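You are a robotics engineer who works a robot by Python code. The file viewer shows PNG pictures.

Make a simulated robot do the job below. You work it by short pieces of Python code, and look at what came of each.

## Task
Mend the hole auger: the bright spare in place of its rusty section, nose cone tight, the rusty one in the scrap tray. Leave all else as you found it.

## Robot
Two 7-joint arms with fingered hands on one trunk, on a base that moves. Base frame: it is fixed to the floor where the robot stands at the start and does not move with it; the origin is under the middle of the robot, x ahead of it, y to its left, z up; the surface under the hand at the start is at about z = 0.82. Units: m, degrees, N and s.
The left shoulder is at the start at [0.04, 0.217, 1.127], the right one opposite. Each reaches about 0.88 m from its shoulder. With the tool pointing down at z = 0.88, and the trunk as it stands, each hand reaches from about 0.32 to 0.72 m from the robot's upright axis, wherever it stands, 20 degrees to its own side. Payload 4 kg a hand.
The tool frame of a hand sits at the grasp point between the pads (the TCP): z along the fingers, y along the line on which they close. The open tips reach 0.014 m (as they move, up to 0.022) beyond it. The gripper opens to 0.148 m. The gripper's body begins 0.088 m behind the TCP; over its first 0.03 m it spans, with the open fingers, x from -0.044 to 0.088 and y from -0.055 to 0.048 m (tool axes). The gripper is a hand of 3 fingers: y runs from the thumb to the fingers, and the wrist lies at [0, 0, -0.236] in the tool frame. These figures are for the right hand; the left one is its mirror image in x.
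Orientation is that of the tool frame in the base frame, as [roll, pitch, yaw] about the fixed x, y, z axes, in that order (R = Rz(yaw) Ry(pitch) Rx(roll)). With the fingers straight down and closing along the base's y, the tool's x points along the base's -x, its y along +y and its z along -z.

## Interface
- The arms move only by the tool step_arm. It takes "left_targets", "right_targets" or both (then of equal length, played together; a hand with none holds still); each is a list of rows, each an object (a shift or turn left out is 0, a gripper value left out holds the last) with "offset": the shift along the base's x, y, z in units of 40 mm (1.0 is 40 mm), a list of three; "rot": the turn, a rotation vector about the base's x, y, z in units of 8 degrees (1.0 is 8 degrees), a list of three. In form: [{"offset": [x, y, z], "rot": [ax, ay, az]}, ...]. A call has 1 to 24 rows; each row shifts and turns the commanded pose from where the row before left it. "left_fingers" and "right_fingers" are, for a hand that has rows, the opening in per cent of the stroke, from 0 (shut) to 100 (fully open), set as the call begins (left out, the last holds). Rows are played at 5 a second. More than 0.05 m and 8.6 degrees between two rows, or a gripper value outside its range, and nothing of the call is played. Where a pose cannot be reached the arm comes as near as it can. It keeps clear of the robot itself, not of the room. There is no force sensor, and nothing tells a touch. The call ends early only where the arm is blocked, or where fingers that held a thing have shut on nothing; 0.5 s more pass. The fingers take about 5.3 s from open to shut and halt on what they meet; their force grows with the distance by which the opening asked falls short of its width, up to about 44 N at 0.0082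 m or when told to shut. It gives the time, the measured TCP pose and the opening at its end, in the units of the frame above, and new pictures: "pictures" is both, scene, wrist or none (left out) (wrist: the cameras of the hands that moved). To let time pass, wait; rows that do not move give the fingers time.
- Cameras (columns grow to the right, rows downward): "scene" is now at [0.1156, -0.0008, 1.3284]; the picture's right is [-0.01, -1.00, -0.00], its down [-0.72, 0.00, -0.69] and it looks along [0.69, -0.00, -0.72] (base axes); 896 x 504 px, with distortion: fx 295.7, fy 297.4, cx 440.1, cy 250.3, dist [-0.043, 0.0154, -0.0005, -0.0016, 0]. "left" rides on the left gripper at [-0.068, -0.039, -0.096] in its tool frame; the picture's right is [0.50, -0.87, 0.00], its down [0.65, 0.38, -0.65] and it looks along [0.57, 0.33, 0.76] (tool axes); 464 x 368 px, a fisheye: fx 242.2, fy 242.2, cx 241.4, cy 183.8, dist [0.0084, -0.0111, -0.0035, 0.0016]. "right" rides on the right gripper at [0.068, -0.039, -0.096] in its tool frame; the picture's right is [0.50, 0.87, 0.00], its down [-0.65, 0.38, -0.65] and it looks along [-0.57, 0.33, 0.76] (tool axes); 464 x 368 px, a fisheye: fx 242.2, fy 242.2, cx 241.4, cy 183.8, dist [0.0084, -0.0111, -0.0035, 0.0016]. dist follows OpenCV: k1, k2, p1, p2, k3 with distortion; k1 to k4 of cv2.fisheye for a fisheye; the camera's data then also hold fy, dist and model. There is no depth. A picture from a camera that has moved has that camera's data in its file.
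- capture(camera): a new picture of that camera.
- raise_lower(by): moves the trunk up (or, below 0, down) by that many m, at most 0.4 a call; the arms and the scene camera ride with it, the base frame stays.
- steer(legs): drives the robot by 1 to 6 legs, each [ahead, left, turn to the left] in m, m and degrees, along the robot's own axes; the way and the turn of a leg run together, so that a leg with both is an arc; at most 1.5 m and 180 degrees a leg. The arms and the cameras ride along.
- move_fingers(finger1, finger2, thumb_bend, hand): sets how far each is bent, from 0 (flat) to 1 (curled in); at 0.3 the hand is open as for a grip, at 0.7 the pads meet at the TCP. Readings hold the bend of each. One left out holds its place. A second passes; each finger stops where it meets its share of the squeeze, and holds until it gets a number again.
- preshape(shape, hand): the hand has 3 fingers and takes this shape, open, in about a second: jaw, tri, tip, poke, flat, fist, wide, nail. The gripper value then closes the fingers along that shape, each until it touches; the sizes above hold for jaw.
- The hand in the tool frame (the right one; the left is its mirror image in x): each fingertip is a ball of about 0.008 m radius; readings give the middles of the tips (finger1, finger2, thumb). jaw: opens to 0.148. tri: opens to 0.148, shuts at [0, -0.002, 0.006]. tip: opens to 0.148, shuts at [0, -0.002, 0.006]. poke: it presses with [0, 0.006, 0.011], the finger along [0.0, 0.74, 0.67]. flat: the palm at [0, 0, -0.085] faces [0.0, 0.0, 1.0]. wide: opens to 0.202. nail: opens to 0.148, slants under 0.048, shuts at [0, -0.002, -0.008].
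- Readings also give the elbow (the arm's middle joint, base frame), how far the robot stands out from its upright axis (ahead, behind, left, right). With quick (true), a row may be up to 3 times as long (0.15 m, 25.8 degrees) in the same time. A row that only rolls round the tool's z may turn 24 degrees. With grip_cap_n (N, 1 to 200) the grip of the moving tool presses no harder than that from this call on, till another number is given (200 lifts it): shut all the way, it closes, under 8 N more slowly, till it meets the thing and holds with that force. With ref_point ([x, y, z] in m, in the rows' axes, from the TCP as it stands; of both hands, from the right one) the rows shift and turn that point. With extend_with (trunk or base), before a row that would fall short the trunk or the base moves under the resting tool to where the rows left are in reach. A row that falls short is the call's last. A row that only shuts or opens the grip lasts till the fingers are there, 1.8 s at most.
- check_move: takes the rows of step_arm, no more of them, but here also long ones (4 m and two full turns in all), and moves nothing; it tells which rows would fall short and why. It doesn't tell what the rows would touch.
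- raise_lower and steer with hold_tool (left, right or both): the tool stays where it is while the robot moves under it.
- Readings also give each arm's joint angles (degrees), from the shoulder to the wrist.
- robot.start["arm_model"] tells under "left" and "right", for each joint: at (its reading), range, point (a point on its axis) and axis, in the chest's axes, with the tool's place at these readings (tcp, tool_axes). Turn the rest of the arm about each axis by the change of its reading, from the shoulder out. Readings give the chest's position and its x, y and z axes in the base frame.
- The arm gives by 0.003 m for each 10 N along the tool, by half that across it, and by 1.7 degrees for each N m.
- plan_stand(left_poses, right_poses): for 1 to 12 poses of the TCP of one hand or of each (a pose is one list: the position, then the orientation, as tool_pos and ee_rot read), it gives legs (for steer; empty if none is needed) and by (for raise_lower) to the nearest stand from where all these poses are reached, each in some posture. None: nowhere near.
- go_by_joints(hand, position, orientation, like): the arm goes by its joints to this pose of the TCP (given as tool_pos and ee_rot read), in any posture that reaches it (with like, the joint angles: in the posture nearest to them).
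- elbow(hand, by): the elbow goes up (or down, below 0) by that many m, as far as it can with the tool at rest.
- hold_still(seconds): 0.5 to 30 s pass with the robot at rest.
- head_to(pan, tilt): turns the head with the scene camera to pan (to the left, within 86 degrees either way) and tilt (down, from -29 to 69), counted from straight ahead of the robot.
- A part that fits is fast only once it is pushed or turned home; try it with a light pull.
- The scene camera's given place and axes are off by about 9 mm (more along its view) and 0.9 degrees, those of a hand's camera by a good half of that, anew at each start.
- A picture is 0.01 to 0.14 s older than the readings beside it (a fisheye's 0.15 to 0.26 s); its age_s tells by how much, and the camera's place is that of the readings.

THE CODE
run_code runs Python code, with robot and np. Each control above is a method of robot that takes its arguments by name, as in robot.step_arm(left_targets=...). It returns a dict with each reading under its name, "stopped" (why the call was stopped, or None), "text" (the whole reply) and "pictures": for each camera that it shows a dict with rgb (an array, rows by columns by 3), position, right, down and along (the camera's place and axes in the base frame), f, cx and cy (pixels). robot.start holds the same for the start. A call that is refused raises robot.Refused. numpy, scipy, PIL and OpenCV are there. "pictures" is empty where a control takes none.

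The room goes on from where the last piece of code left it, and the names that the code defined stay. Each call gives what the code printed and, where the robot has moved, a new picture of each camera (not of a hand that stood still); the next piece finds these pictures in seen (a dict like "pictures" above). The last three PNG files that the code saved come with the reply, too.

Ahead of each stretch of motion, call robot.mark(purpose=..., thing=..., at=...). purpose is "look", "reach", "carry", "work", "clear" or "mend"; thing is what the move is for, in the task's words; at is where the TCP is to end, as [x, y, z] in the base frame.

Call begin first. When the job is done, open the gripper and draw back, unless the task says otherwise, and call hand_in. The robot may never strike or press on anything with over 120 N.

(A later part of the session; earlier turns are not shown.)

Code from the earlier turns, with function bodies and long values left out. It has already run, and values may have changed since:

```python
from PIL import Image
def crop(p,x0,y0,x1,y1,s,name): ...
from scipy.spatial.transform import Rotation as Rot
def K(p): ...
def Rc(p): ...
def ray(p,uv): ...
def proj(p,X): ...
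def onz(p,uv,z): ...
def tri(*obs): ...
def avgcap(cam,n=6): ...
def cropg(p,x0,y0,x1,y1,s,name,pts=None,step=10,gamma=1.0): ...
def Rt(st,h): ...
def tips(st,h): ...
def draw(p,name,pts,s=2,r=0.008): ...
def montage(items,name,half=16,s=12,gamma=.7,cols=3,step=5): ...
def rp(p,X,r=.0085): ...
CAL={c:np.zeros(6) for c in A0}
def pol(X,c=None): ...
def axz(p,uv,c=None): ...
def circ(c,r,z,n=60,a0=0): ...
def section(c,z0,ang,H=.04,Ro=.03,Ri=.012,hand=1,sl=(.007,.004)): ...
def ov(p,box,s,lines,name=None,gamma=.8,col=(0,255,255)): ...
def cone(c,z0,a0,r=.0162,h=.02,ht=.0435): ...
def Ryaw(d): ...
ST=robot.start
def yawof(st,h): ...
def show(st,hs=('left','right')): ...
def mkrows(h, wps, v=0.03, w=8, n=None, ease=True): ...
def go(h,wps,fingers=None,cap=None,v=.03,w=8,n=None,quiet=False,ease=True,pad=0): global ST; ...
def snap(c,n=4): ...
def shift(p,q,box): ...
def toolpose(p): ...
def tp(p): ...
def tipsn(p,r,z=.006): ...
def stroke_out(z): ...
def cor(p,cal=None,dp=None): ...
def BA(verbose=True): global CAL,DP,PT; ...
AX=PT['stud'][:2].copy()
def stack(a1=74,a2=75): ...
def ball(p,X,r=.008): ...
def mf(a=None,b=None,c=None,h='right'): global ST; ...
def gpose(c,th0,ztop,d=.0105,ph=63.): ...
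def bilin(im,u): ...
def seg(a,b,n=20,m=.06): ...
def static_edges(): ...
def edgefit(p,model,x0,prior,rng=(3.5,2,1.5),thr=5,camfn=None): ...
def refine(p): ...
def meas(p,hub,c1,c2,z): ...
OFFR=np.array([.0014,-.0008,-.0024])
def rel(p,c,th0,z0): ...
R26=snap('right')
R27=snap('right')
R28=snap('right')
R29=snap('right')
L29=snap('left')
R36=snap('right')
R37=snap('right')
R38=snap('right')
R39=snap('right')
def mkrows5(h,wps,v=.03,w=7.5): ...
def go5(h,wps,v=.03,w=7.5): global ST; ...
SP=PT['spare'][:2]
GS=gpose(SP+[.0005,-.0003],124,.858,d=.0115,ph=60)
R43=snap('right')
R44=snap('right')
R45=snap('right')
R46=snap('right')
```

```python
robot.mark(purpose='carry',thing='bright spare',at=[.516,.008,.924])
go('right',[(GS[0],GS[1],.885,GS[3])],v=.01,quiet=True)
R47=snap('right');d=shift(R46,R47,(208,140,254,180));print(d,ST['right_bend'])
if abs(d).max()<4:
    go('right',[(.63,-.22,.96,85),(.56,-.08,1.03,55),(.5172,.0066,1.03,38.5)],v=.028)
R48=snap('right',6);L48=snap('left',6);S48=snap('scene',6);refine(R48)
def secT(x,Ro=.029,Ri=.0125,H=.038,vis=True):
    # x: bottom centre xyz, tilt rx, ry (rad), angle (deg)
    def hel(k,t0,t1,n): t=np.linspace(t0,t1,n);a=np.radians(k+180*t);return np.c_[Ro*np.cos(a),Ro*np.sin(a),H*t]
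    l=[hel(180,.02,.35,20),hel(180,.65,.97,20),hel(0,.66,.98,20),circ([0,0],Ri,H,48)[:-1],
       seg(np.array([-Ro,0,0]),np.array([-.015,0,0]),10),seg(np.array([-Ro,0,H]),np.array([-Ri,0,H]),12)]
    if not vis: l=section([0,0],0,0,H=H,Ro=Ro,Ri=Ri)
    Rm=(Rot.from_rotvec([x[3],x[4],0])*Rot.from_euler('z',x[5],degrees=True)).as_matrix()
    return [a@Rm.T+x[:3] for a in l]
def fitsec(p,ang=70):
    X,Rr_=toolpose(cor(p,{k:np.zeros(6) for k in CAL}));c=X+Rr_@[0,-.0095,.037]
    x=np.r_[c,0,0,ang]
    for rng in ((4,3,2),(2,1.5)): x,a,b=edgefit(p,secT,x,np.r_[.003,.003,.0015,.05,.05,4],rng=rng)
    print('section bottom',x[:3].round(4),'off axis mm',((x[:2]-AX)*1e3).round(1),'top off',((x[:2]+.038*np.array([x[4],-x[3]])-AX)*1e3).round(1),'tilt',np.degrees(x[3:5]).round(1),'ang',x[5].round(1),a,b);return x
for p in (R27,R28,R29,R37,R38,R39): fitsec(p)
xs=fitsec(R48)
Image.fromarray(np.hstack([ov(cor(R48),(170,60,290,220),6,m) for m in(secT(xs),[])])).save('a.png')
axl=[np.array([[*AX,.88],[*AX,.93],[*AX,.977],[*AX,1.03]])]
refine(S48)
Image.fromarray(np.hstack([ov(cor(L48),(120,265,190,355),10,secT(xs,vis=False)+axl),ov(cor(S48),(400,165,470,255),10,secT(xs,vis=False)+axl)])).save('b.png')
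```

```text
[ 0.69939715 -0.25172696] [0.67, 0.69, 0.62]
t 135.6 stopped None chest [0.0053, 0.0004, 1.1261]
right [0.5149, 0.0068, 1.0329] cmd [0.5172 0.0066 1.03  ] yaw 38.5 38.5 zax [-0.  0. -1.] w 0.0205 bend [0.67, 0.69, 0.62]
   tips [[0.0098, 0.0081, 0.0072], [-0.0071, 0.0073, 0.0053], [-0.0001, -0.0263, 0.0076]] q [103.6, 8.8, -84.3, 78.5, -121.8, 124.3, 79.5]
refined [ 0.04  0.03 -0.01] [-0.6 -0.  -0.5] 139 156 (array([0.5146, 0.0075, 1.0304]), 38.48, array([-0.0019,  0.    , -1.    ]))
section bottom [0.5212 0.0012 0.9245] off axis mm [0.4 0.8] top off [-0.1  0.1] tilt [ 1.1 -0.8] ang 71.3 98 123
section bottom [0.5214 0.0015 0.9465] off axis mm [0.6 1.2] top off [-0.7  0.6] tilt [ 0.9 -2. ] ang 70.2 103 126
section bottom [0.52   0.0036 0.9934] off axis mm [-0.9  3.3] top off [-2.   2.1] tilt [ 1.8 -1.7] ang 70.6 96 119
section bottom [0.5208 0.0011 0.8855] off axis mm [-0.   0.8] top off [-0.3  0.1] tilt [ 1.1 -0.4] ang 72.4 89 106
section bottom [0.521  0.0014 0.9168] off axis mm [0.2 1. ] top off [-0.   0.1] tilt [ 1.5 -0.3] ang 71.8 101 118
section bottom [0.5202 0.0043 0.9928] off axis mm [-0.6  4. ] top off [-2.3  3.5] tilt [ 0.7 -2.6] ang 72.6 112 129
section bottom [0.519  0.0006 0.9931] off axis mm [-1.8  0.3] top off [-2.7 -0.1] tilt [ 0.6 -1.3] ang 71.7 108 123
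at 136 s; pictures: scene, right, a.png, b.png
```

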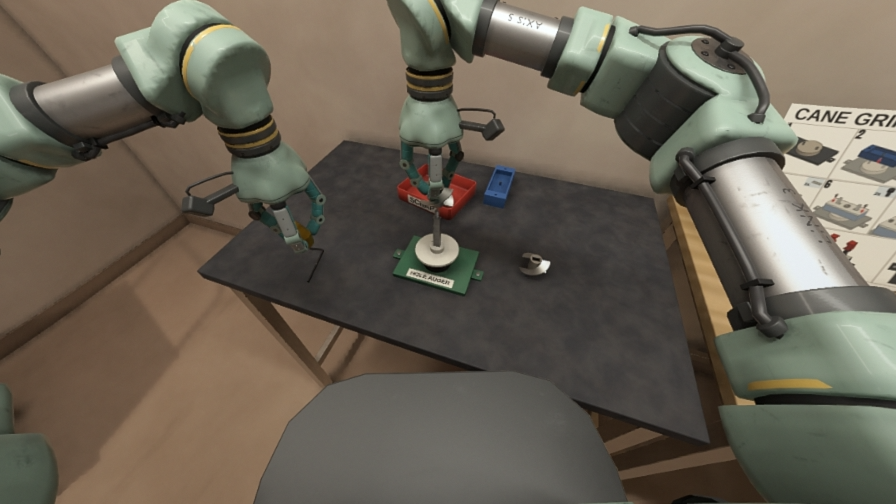

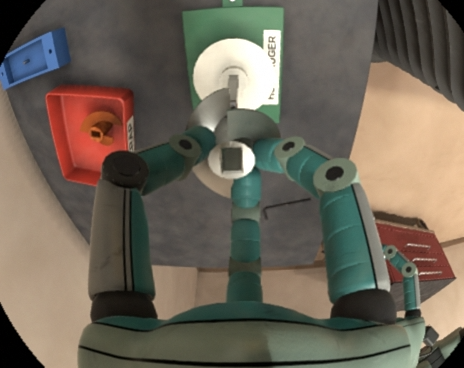

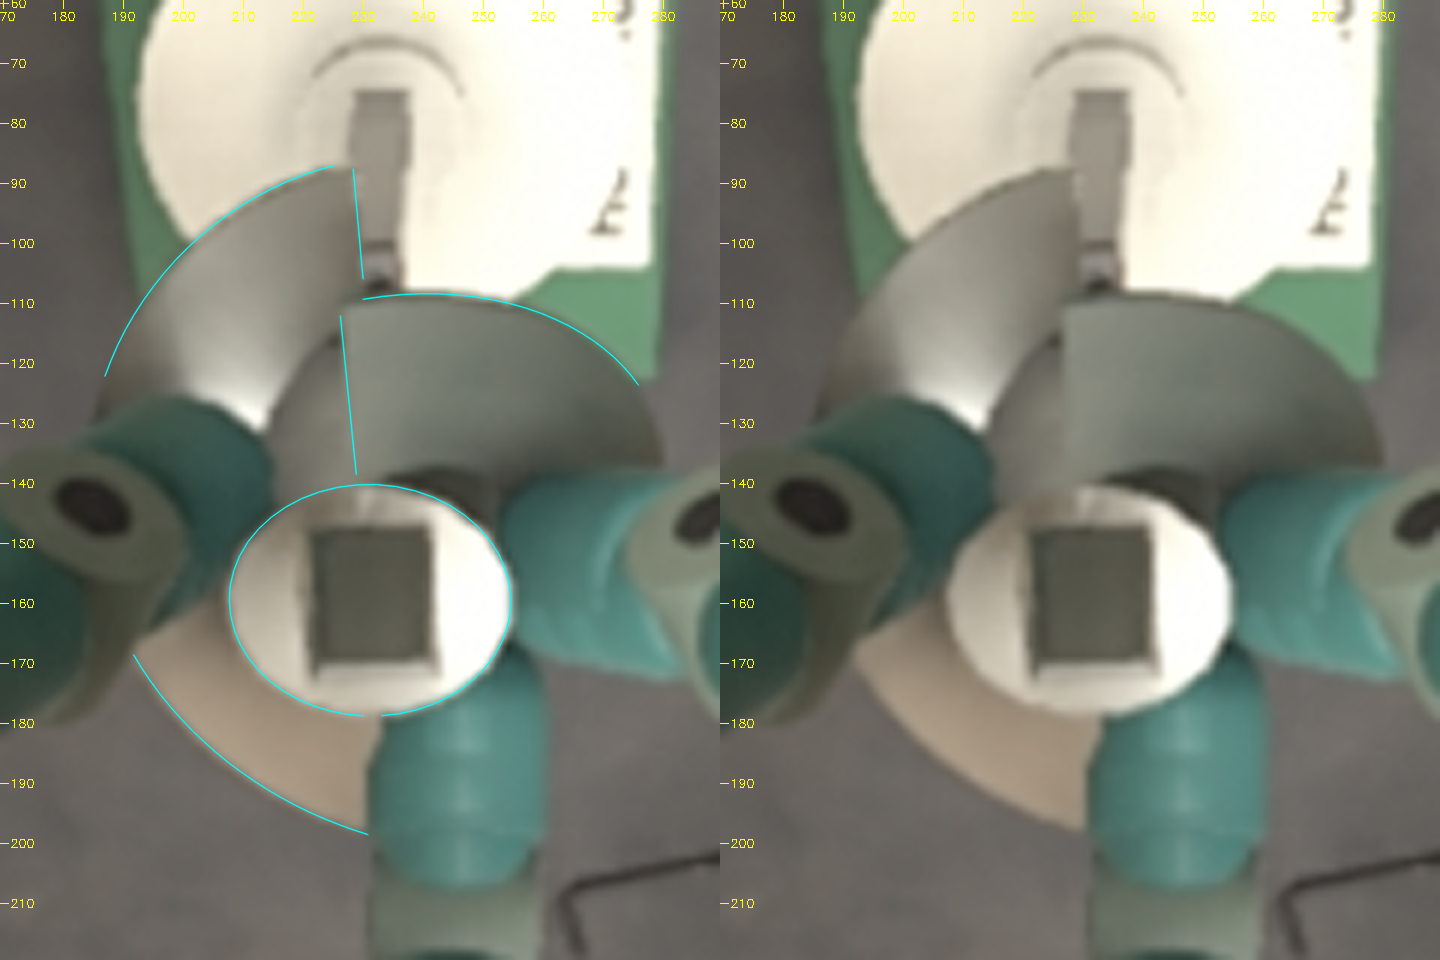

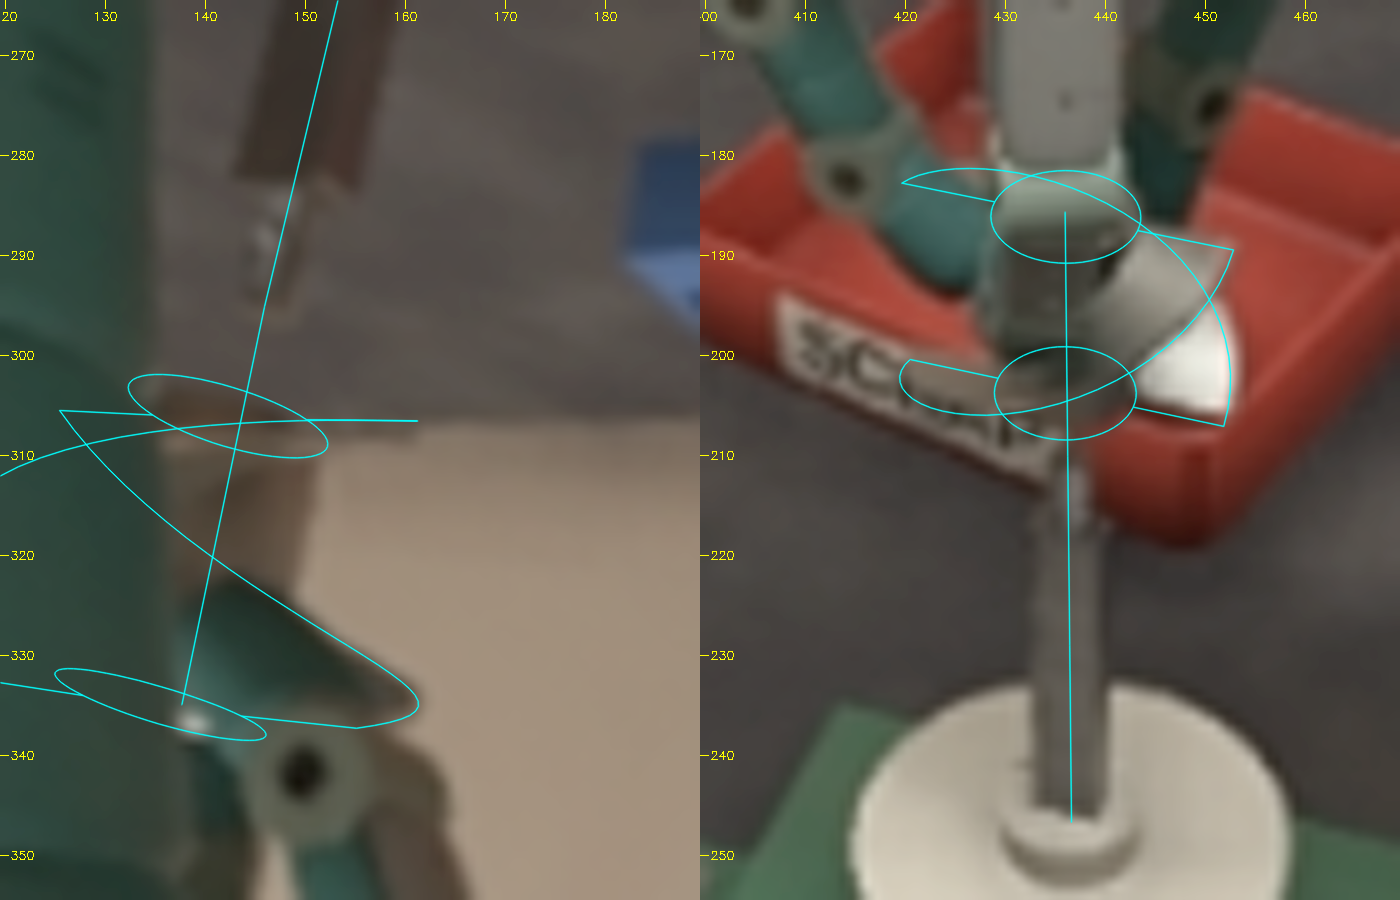

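```python
go('right',[(.5191,.0073,1.02,38.1),(.5191,.0073,1.003,38.1)],v=.006)
R49=snap('right',6);L49=snap('left',6);refine(R49);xs=fitsec(R49);print(shift(R48,R49,(208,140,254,180)))
Image.fromarray(np.hstack([ov(cor(R49),(170,60,290,210),6,secT(xs)),ov(cor(L49),(120,250,190,340),10,[])])).save('a.png')
```

```text
t 137.5 stopped None chest [0.0053, 0.0004, 1.1261]
right [0.519, 0.0096, 1.0053] cmd [0.5191 0.0073 1.003 ] yaw 38.0 38.1 zax [-0.0024  0.0003 -1.    ] w 0.0205 bend [0.67, 0.69, 0.62]
   tips [[0.0098, 0.0081, 0.0072], [-0.0071, 0.0073, 0.0053], [-0.0001, -0.0263, 0.0076]] q [100.7, 9.0, -84.6, 79.8, -123.0, 122.2, 81.8]
refined [ 0.01  0.09 -0.02] [ 0.1 -0.6 -1.1] 130 153 (array([0.5171, 0.0079, 1.0052]), 38.11, array([-0.0046,  0.0002, -1.    ]))
section bottom [0.5213 0.0009 0.9679] off axis mm [0.5 0.6] top off [-0.2  0.2] tilt [ 0.7 -1.1] ang 71.1 109 119
[ 0.05975889 -0.0140126 ]
at 137 s; pictures: scene, right, a.png
```

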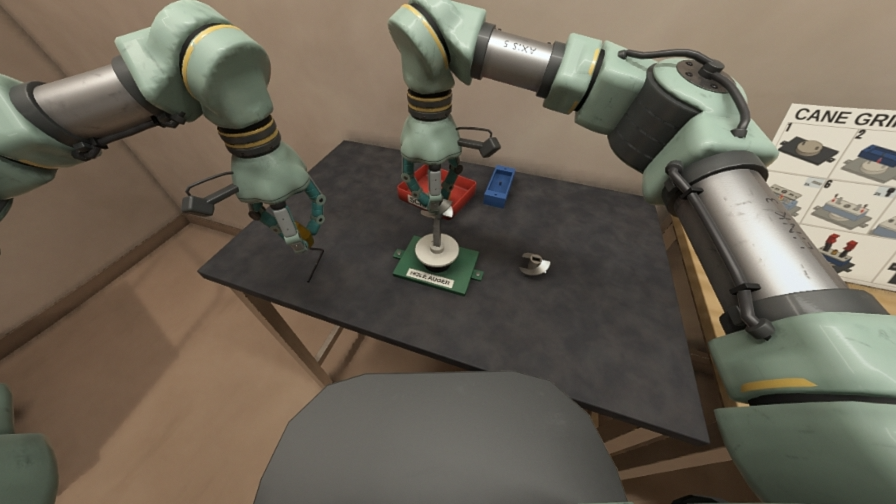

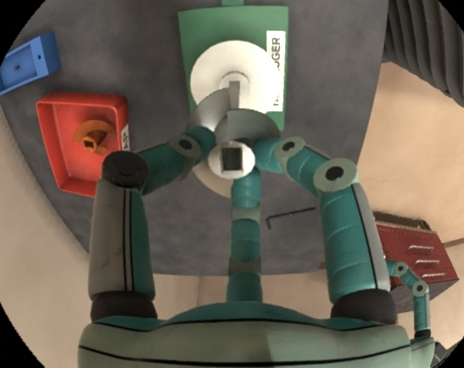

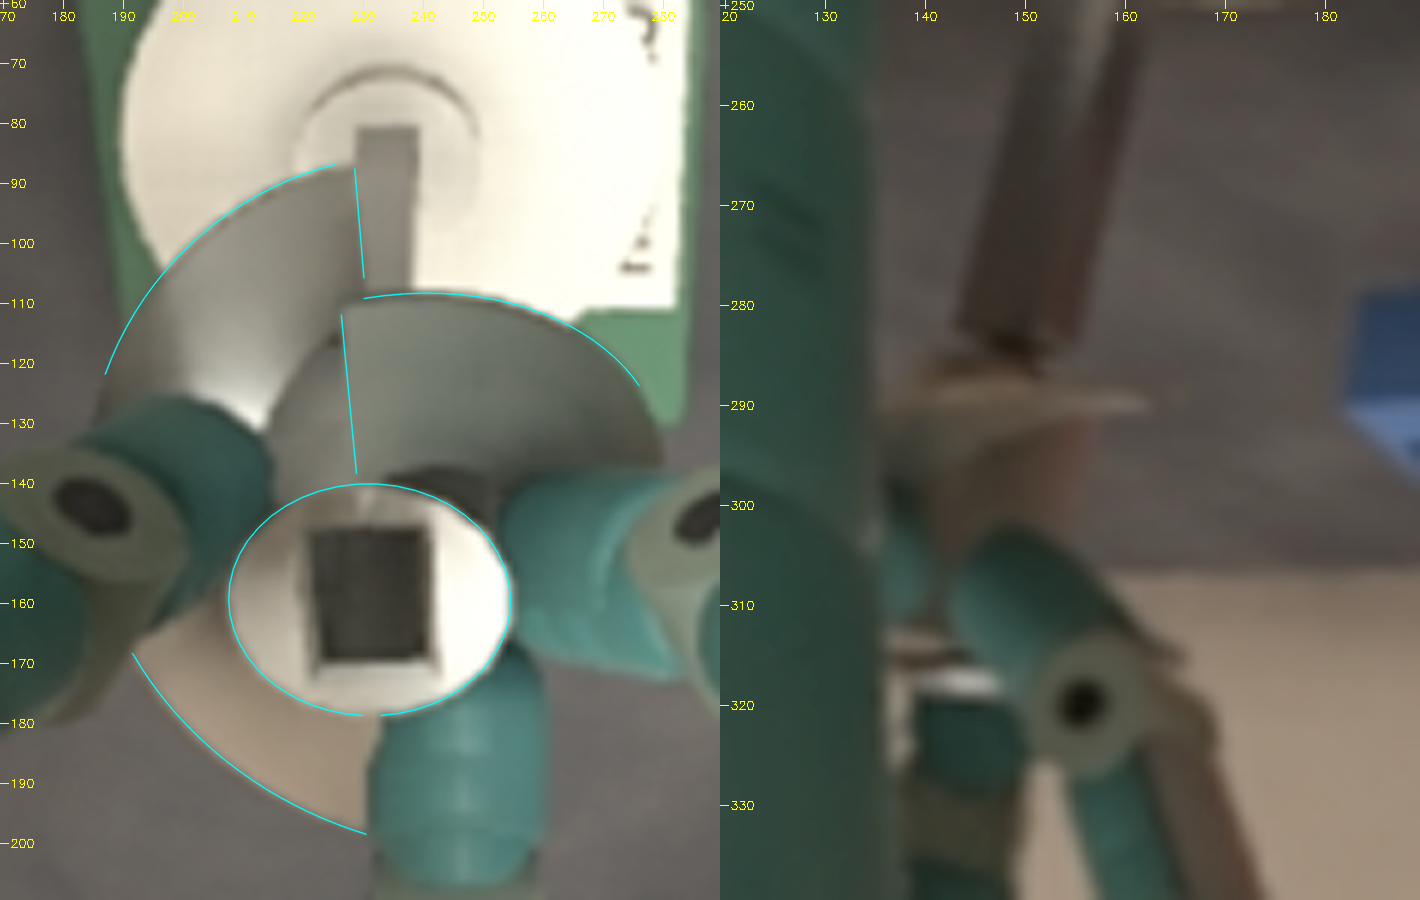

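```python
def lower(z,x,y,yaw,ref,v):
    go('right',[(x,y,z,yaw)],v=v,quiet=True)
    p=snap('right');refine(p);xs=fitsec(p);d=shift(ref,p,(208,128,280,146))
    print('z',ST['right_tool_pos'],z,'in-hand shift',d,ST['right_fingertips'])
    return p,xs,(abs(d).max()<2 and xs[2]<z-.0328)
R50,xs,ok=lower(.991,.5190,.0075,38.1,R49,.003)
if ok: R50,xs,ok=lower(.965,.5191,.0075,38.1,R49,.007)
if ok: R50,xs,ok=lower(.928,.5192,.0075,38.1,R49,.009)
L50=snap('left')
Image.fromarray(np.hstack([ov(cor(R50),(170,60,290,210),6,secT(xs)),ov(cor(L50),(120,215,190,305),10,[])])).save('a.png')
```

```text
refined [0.08 0.05 0.01] [-0.1 -1.  -0.3] 139 162 (array([0.5167, 0.0073, 0.993 ]), 38.05, array([-0.0032, -0.0007, -1.    ]))
section bottom [0.5209 0.0004 0.9557] off axis mm [0.1 0.1] top off [-0.6 -0.3] tilt [ 0.6 -1.1] ang 71.0 105 121
z [0.5182, 0.0083, 0.9932] 0.991 in-hand shift [0.02103504 0.03884131] [[0.0098, 0.0081, 0.0072], [-0.0071, 0.0073, 0.0053], [-0.0001, -0.0263, 0.0076]]
refined [ 0.03  0.05 -0.01] [-1.3 -0.4  0.5] 131 149 (array([0.5169, 0.008 , 0.9665]), 38.1, array([-0.0037, -0.001 , -1.    ]))
section bottom [0.5211 0.001  0.9291] off axis mm [0.3 0.7] top off [-0.4  0.4] tilt [ 0.4 -1. ] ang 70.8 106 121
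z [0.5165, 0.0088, 0.9653] 0.965 in-hand shift [-0.22819173  0.11290778] [[0.0098, 0.0081, 0.0072], [-0.0071, 0.0073, 0.0053], [-0.0001, -0.0263, 0.0076]]
refined [-0.    0.11 -0.02] [ 0.7 -0.8 -2.3] 117 144 (array([0.517 , 0.0072, 0.9296]), 37.99, array([-0.0052,  0.0001, -1.    ]))
section bottom [0.5215 0.001  0.8915] off axis mm [0.6 0.7] top off [-0.   0.1] tilt [ 0.8 -0.9] ang 70.1 94 112
z [0.518, 0.0074, 0.9296] 0.928 in-hand shift [-1.1851584   0.05302705] [[0.0098, 0.0081, 0.0072], [-0.0071, 0.0073, 0.0053], [-0.0001, -0.0263, 0.0076]]
at 143 s; pictures: scene, right, a.png
```

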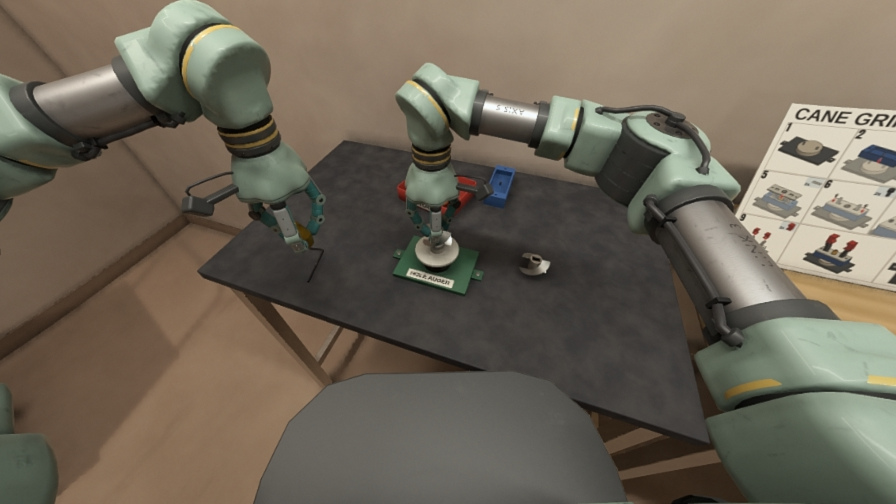

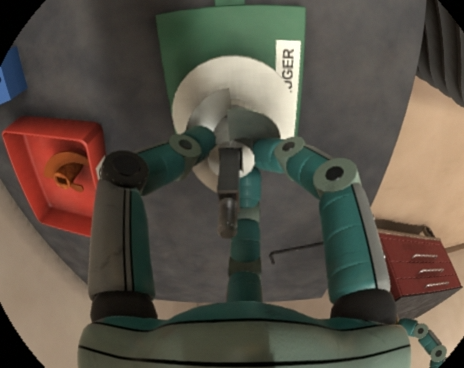

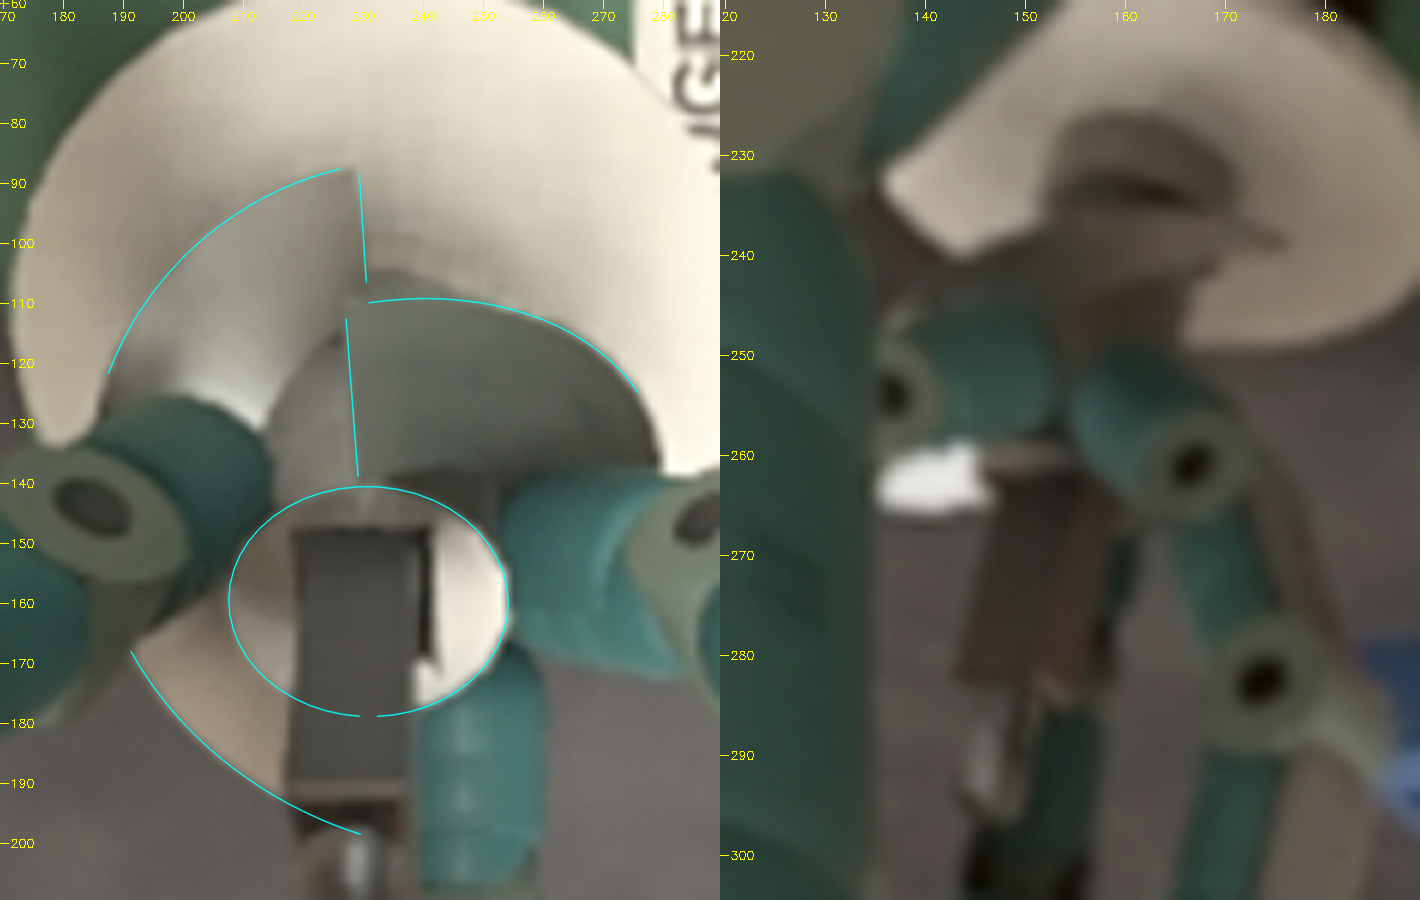

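```python
R51,xs,ok=lower(.9205,.5192,.0075,38.1,R49,.003)
robot.mark(purpose='clear',thing='bright spare',at=[.513,.009,1.0])
mf(.668,.668,.555)
go('right',[(.5152,.0088,.9222,38.1)],v=.003,quiet=True)
R52=snap('right');L52=snap('left');refine(R52);rel(R52,AX,70,.8865)
Image.fromarray(np.hstack([ov(cor(R52),(170,70,290,220),6,[]),ov(cor(L52),(120,215,190,305),10,[])])).save('a.png')
```

```text
refined [ 0.02  0.06 -0.03] [-0.3 -0.5 -1.1] 118 138 (array([0.517 , 0.0078, 0.9233]), 38.13, array([-0.0021, -0.0008, -1.    ]))
section bottom [0.5213 0.0014 0.8854] off axis mm [0.5 1.1] top off [0.2 0.9] tilt [ 0.2 -0.5] ang 70.5 107 113
z [0.5182, 0.0082, 0.9225] 0.9205 in-hand shift [-1.0234014   0.25924143] [[0.0098, 0.0081, 0.0072], [-0.0071, 0.0073, 0.0053], [0.0006, -0.0265, 0.0068]]
stopped None bend [0.67, 0.66, 0.55] r [0.0136 0.0154 0.0378] z [0.0065 0.0052 0.0067] [0.5186, 0.0079, 0.9221]
refined [-0.02  0.09 -0.01] [-0.4  0.4 -0.9] 120 161 (array([0.5129, 0.0083, 0.9253]), 38.11, array([-0.0032, -0.0005, -1.    ]))
  tip r 0.0227 phase 89.5 h 0.034
  tip r 0.0237 phase 32.9 h 0.0336
  tip r 0.0266 phase 56.8 h 0.032
at 147 s; pictures: scene, right, a.png
```

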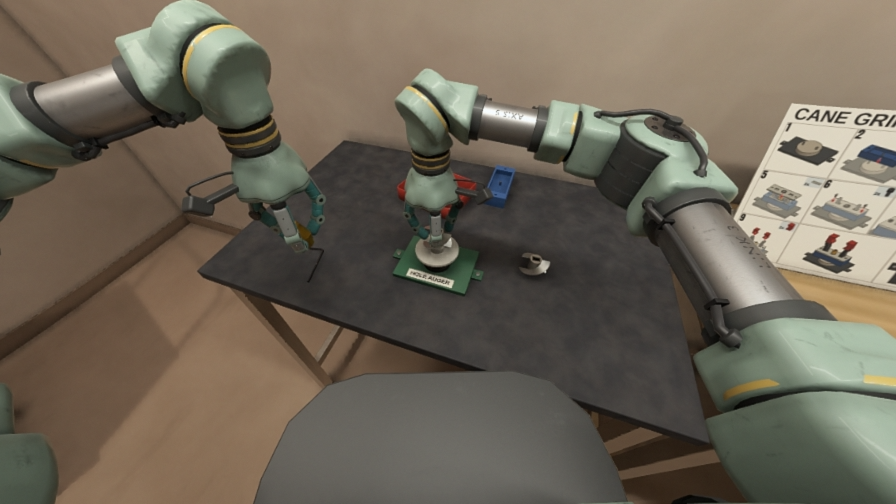

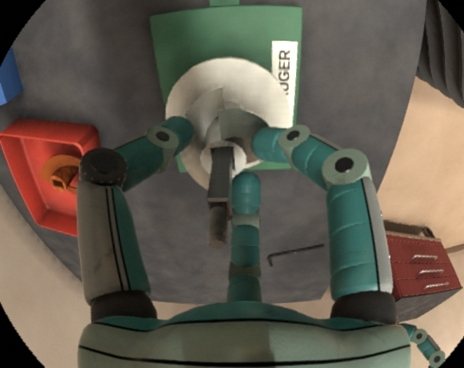

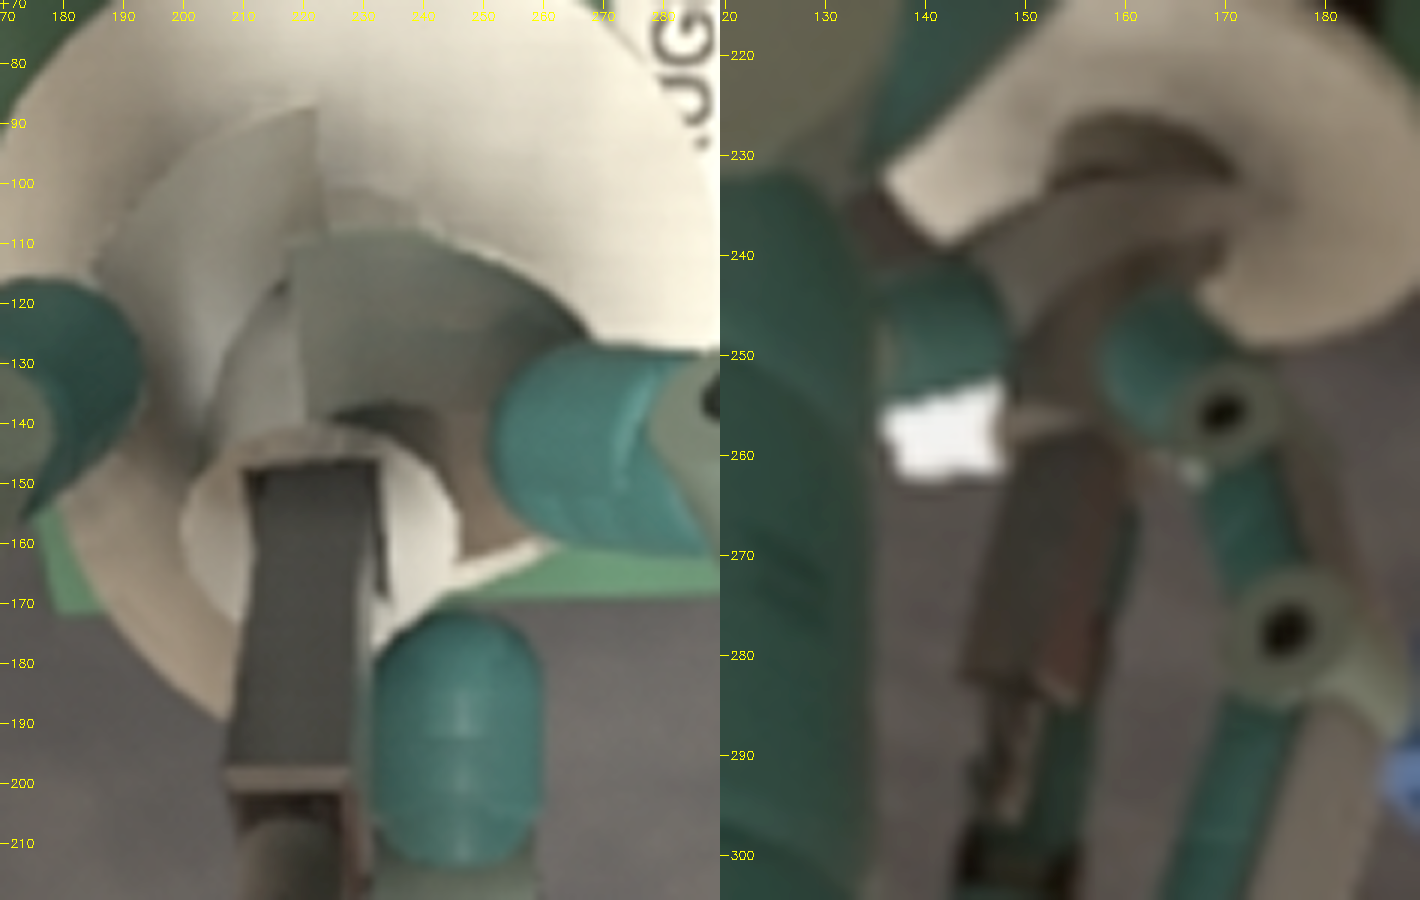

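```python
go('right',[(.5150,.0088,.94,38.1),(.5148,.0088,1.006,38.1)],v=.016,quiet=True)
R53=snap('right');L53=snap('left');refine(R53)
UP=np.array([.5041,-.2068]);GU=gpose(UP,73.4,.858,d=.012,ph=60);print(GU)
robot.mark(purpose='reach',thing='upper bright section',at=(GU[:3]-OFFR).tolist())
go('right',[(.508,-.07,1.008,40),(.501,-.15,.97,42),(GU[0],GU[1]+.005,.91,GU[3]),(GU[0],GU[1],.88,GU[3])],v=.03)
R54=snap('right');refine(R54);rel(R54,UP,73.4,.82)
Image.fromarray(np.hstack([ov(cor(R54),(160,50,310,220),5,m) for m in(section(UP,.82,73.4,H=.038,Ro=.029,Ri=.0125),[])])).save('a.png')
Image.fromarray(np.hstack([ov(cor(p),(120,215,195,305),9,[]) for p in (L29,L53)])).save('b.png')
```

```text
refined [0.07 0.08 0.01] [ 0.5 -0.9 -0.7] 157 176 (array([0.5126, 0.0089, 1.0082]), 38.05, array([-0.006 , -0.0012, -1.    ]))
[ 0.49725495 -0.1988811   0.8556     43.4       ]
t 153.0 stopped None chest [0.0056, 0.001, 1.1257]
right [0.4946, -0.199, 0.8818] cmd [ 0.4973 -0.1989  0.88  ] yaw 43.2 43.4 zax [-0.0014 -0.0061 -1.    ] w 0.0308 bend [0.66, 0.66, 0.55]
   tips [[0.0125, 0.0076, 0.0053], [-0.0131, 0.0078, 0.005], [0.0, -0.036, 0.0067]] q [88.3, 40.5, -88.7, 103.4, -127.2, 110.3, 74.0]
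refined [-0.06  0.09 -0.03] [ 0.6  0.4 -0.5] 134 168 (array([ 0.4962, -0.1973,  0.8817]), 43.31, array([-0.0024, -0.0042, -1.    ]))
  tip r 0.0231 phase 90.3 h 0.0564
  tip r 0.0245 phase 25.3 h 0.0566
  tip r 0.0237 phase 61.8 h 0.055
at 153 s; pictures: scene, right, a.png, b.png
```

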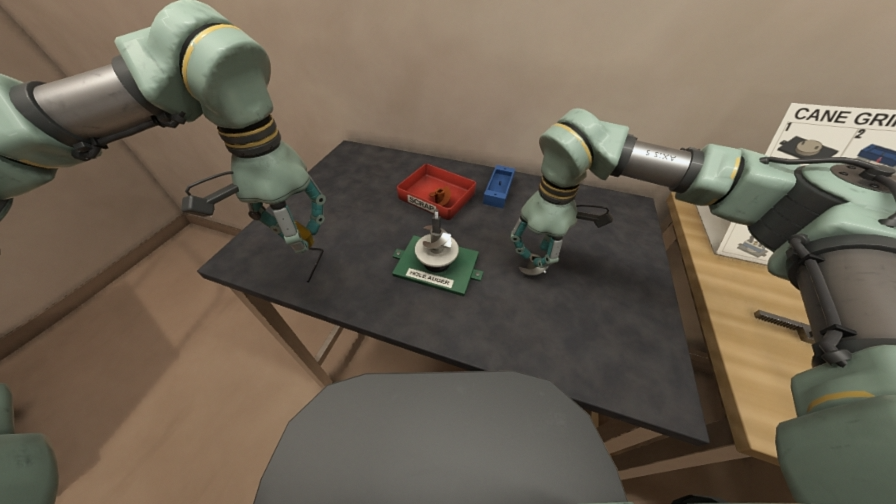

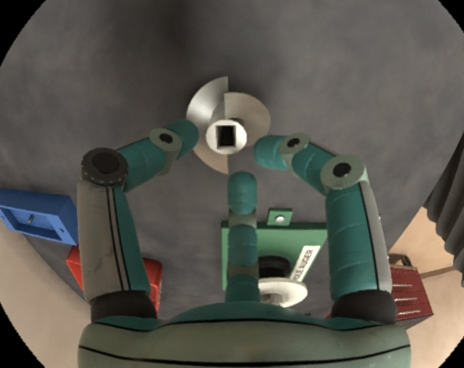

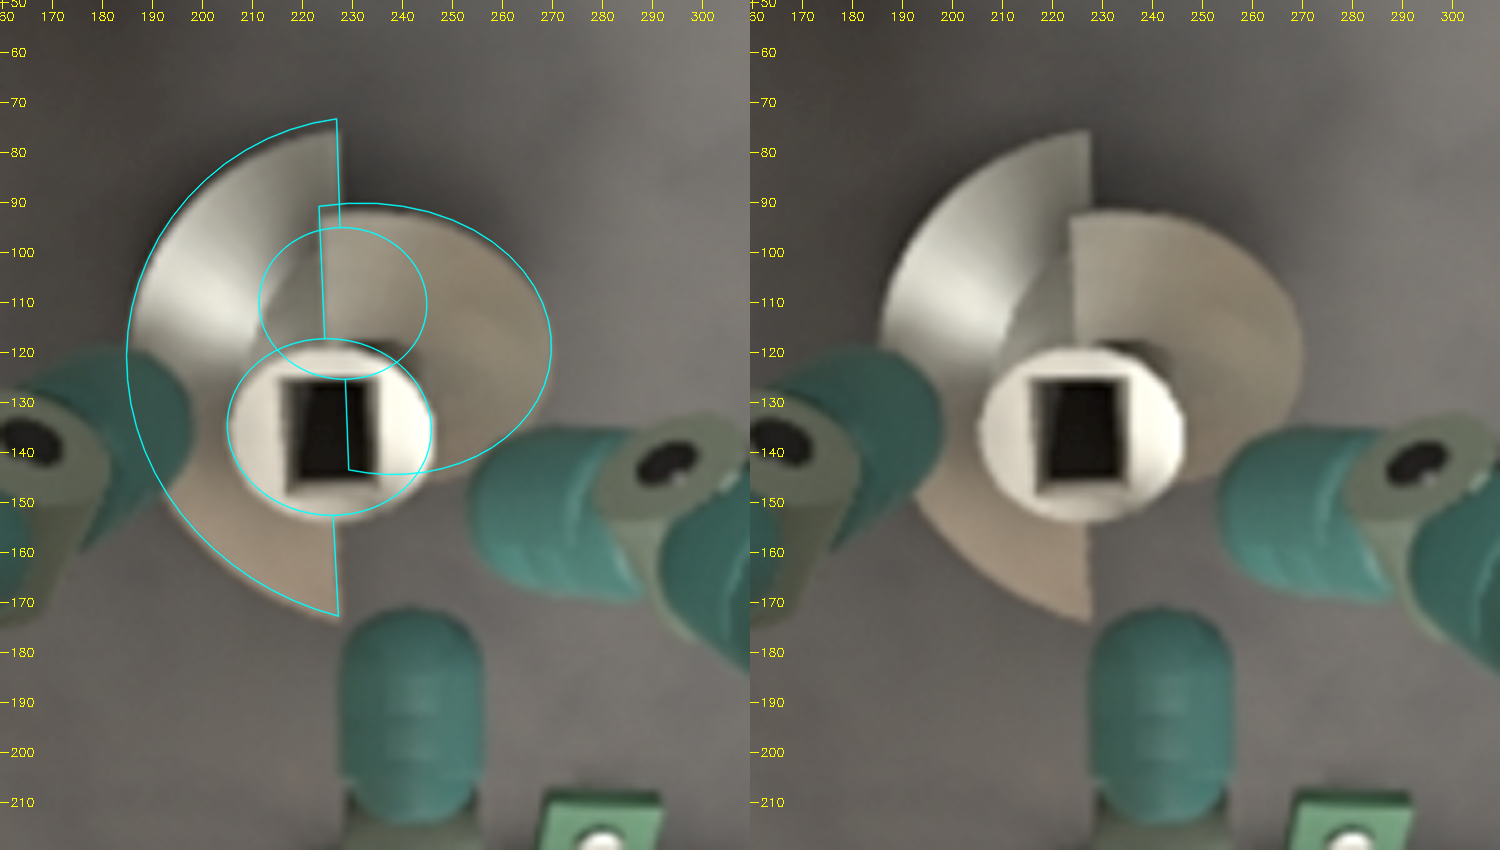

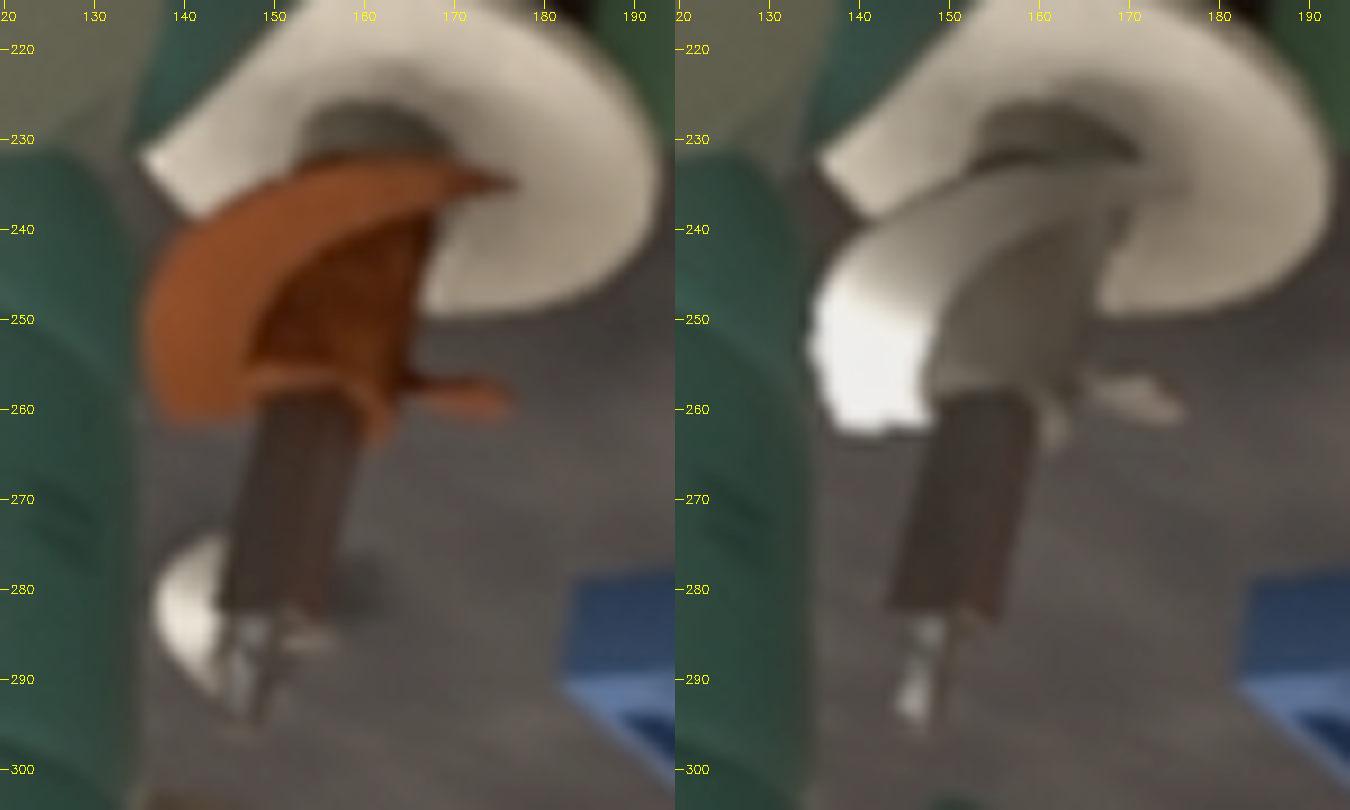

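```python
GU[:2]+=.001*np.array([-.958,.286])+.0007*np.array([-.286,-.958]);GU[2]=.8556
go('right',[GU],v=.008)
R55=snap('right');refine(R55);rel(R55,UP+[0,.001],73.4,.82)
mf(.73,.73,.63)
R56=snap('right');refine(R56)
Image.fromarray(np.hstack([ov(cor(p),(170,60,290,230),4,[]) for p in(R55,R56,R46)])).save('a.png')
```

```text
t 154.7 stopped None chest [0.0056, 0.0011, 1.1257]
right [0.4945, -0.1994, 0.8583] cmd [ 0.4961 -0.1993  0.8556] yaw 43.2 43.4 zax [-0.0026 -0.0049 -1.    ] w 0.0307 bend [0.66, 0.66, 0.55]
   tips [[0.0125, 0.0076, 0.0053], [-0.0131, 0.0078, 0.005], [0.0, -0.036, 0.0067]] q [85.5, 40.5, -89.0, 103.4, -128.6, 108.0, 75.1]
refined [-0.05  0.1  -0.03] [ 0.3  1.  -0.1] 133 160 (array([ 0.4952, -0.1968,  0.858 ]), 43.31, array([-0.0018, -0.0046, -1.    ]))
  tip r 0.024 phase 92.4 h 0.0328
  tip r 0.0241 phase 27.9 h 0.033
  tip r 0.0234 phase 59.0 h 0.0314
stopped None bend [0.68, 0.68, 0.62] r [0.013  0.0108 0.0252] z [0.0061 0.0063 0.0063] [0.4946, -0.1996, 0.8587]
refined [-0.05  0.1  -0.05] [ 0.6  0.9 -0.2] 129 163 (array([ 0.4952, -0.1971,  0.8585]), 43.33, array([-0.001 , -0.0049, -1.    ]))
at 156 s; pictures: scene, right, a.png
```

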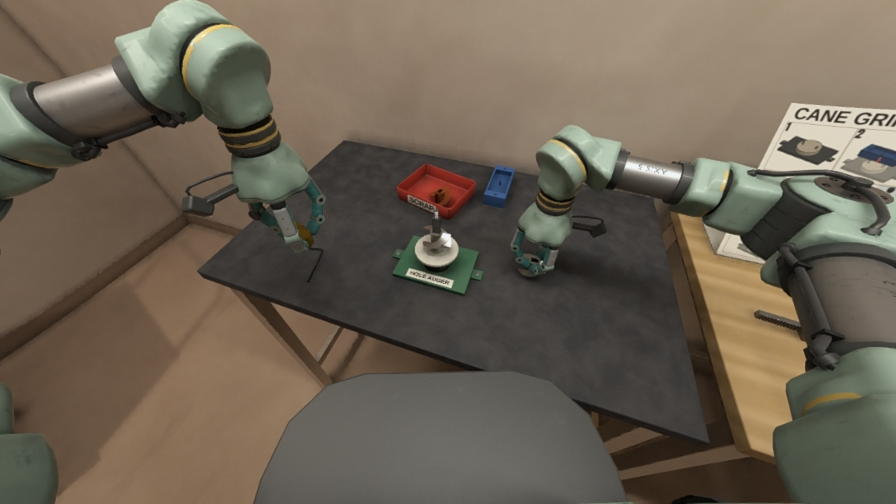

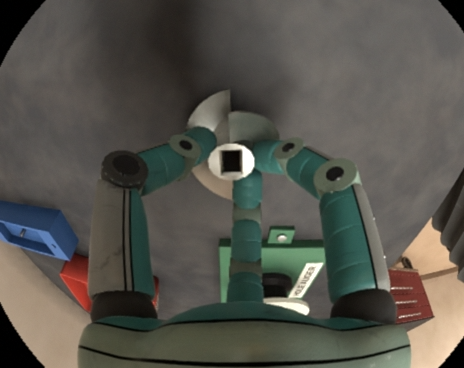

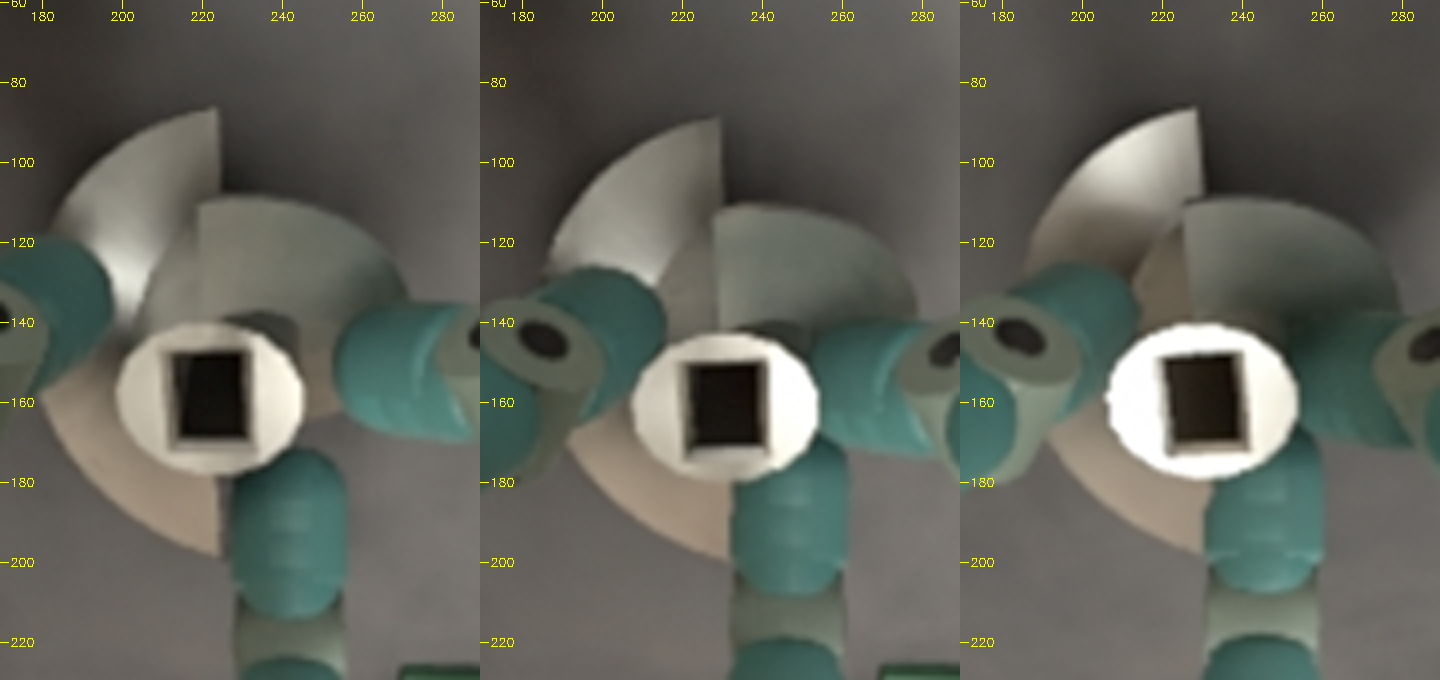

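```python
robot.mark(purpose='carry',thing='upper bright section',at=[.517,.006,.962])
go('right',[(GU[0],GU[1],.89,GU[3]),(.503,-.16,.975,42),(.513,-.06,1.028,40.5),(.5190,.0058,1.028,40)],v=.026)
R57=snap('right',6);L57=snap('left',6);refine(R57);xs=fitsec(R57)
Image.fromarray(np.hstack([ov(cor(R57),(170,60,290,210),6,secT(xs)),ov(cor(L57),(120,265,190,355),10,secT(xs,vis=False)+axl)])).save('a.png')
```

```text
t 160.5 stopped None chest [0.0055, 0.0016, 1.1262]
right [0.5175, 0.0079, 1.0295] cmd [0.519  0.0058 1.028 ] yaw 40.3 40.0 zax [-0.0013 -0.0011 -1.    ] w 0.0198 bend [0.67, 0.68, 0.62]
   tips [[0.0103, 0.0088, 0.006], [-0.0076, 0.0096, 0.006], [-0.0002, -0.0252, 0.0063]] q [103.5, 8.6, -84.7, 77.7, -121.8, 124.1, 77.2]
refined [0.12 0.04 0.01] [ 0.2 -1.1 -1.1] 150 163 (array([0.5183, 0.0074, 1.0286]), 40.32, array([-0.004 , -0.0035, -1.    ]))
section bottom [0.5234 0.0011 0.9906] off axis mm [2.5 0.8] top off [1.5 1.6] tilt [-1.3 -1.6] ang 71.9 99 128
at 160 s; pictures: scene, right, a.png
```

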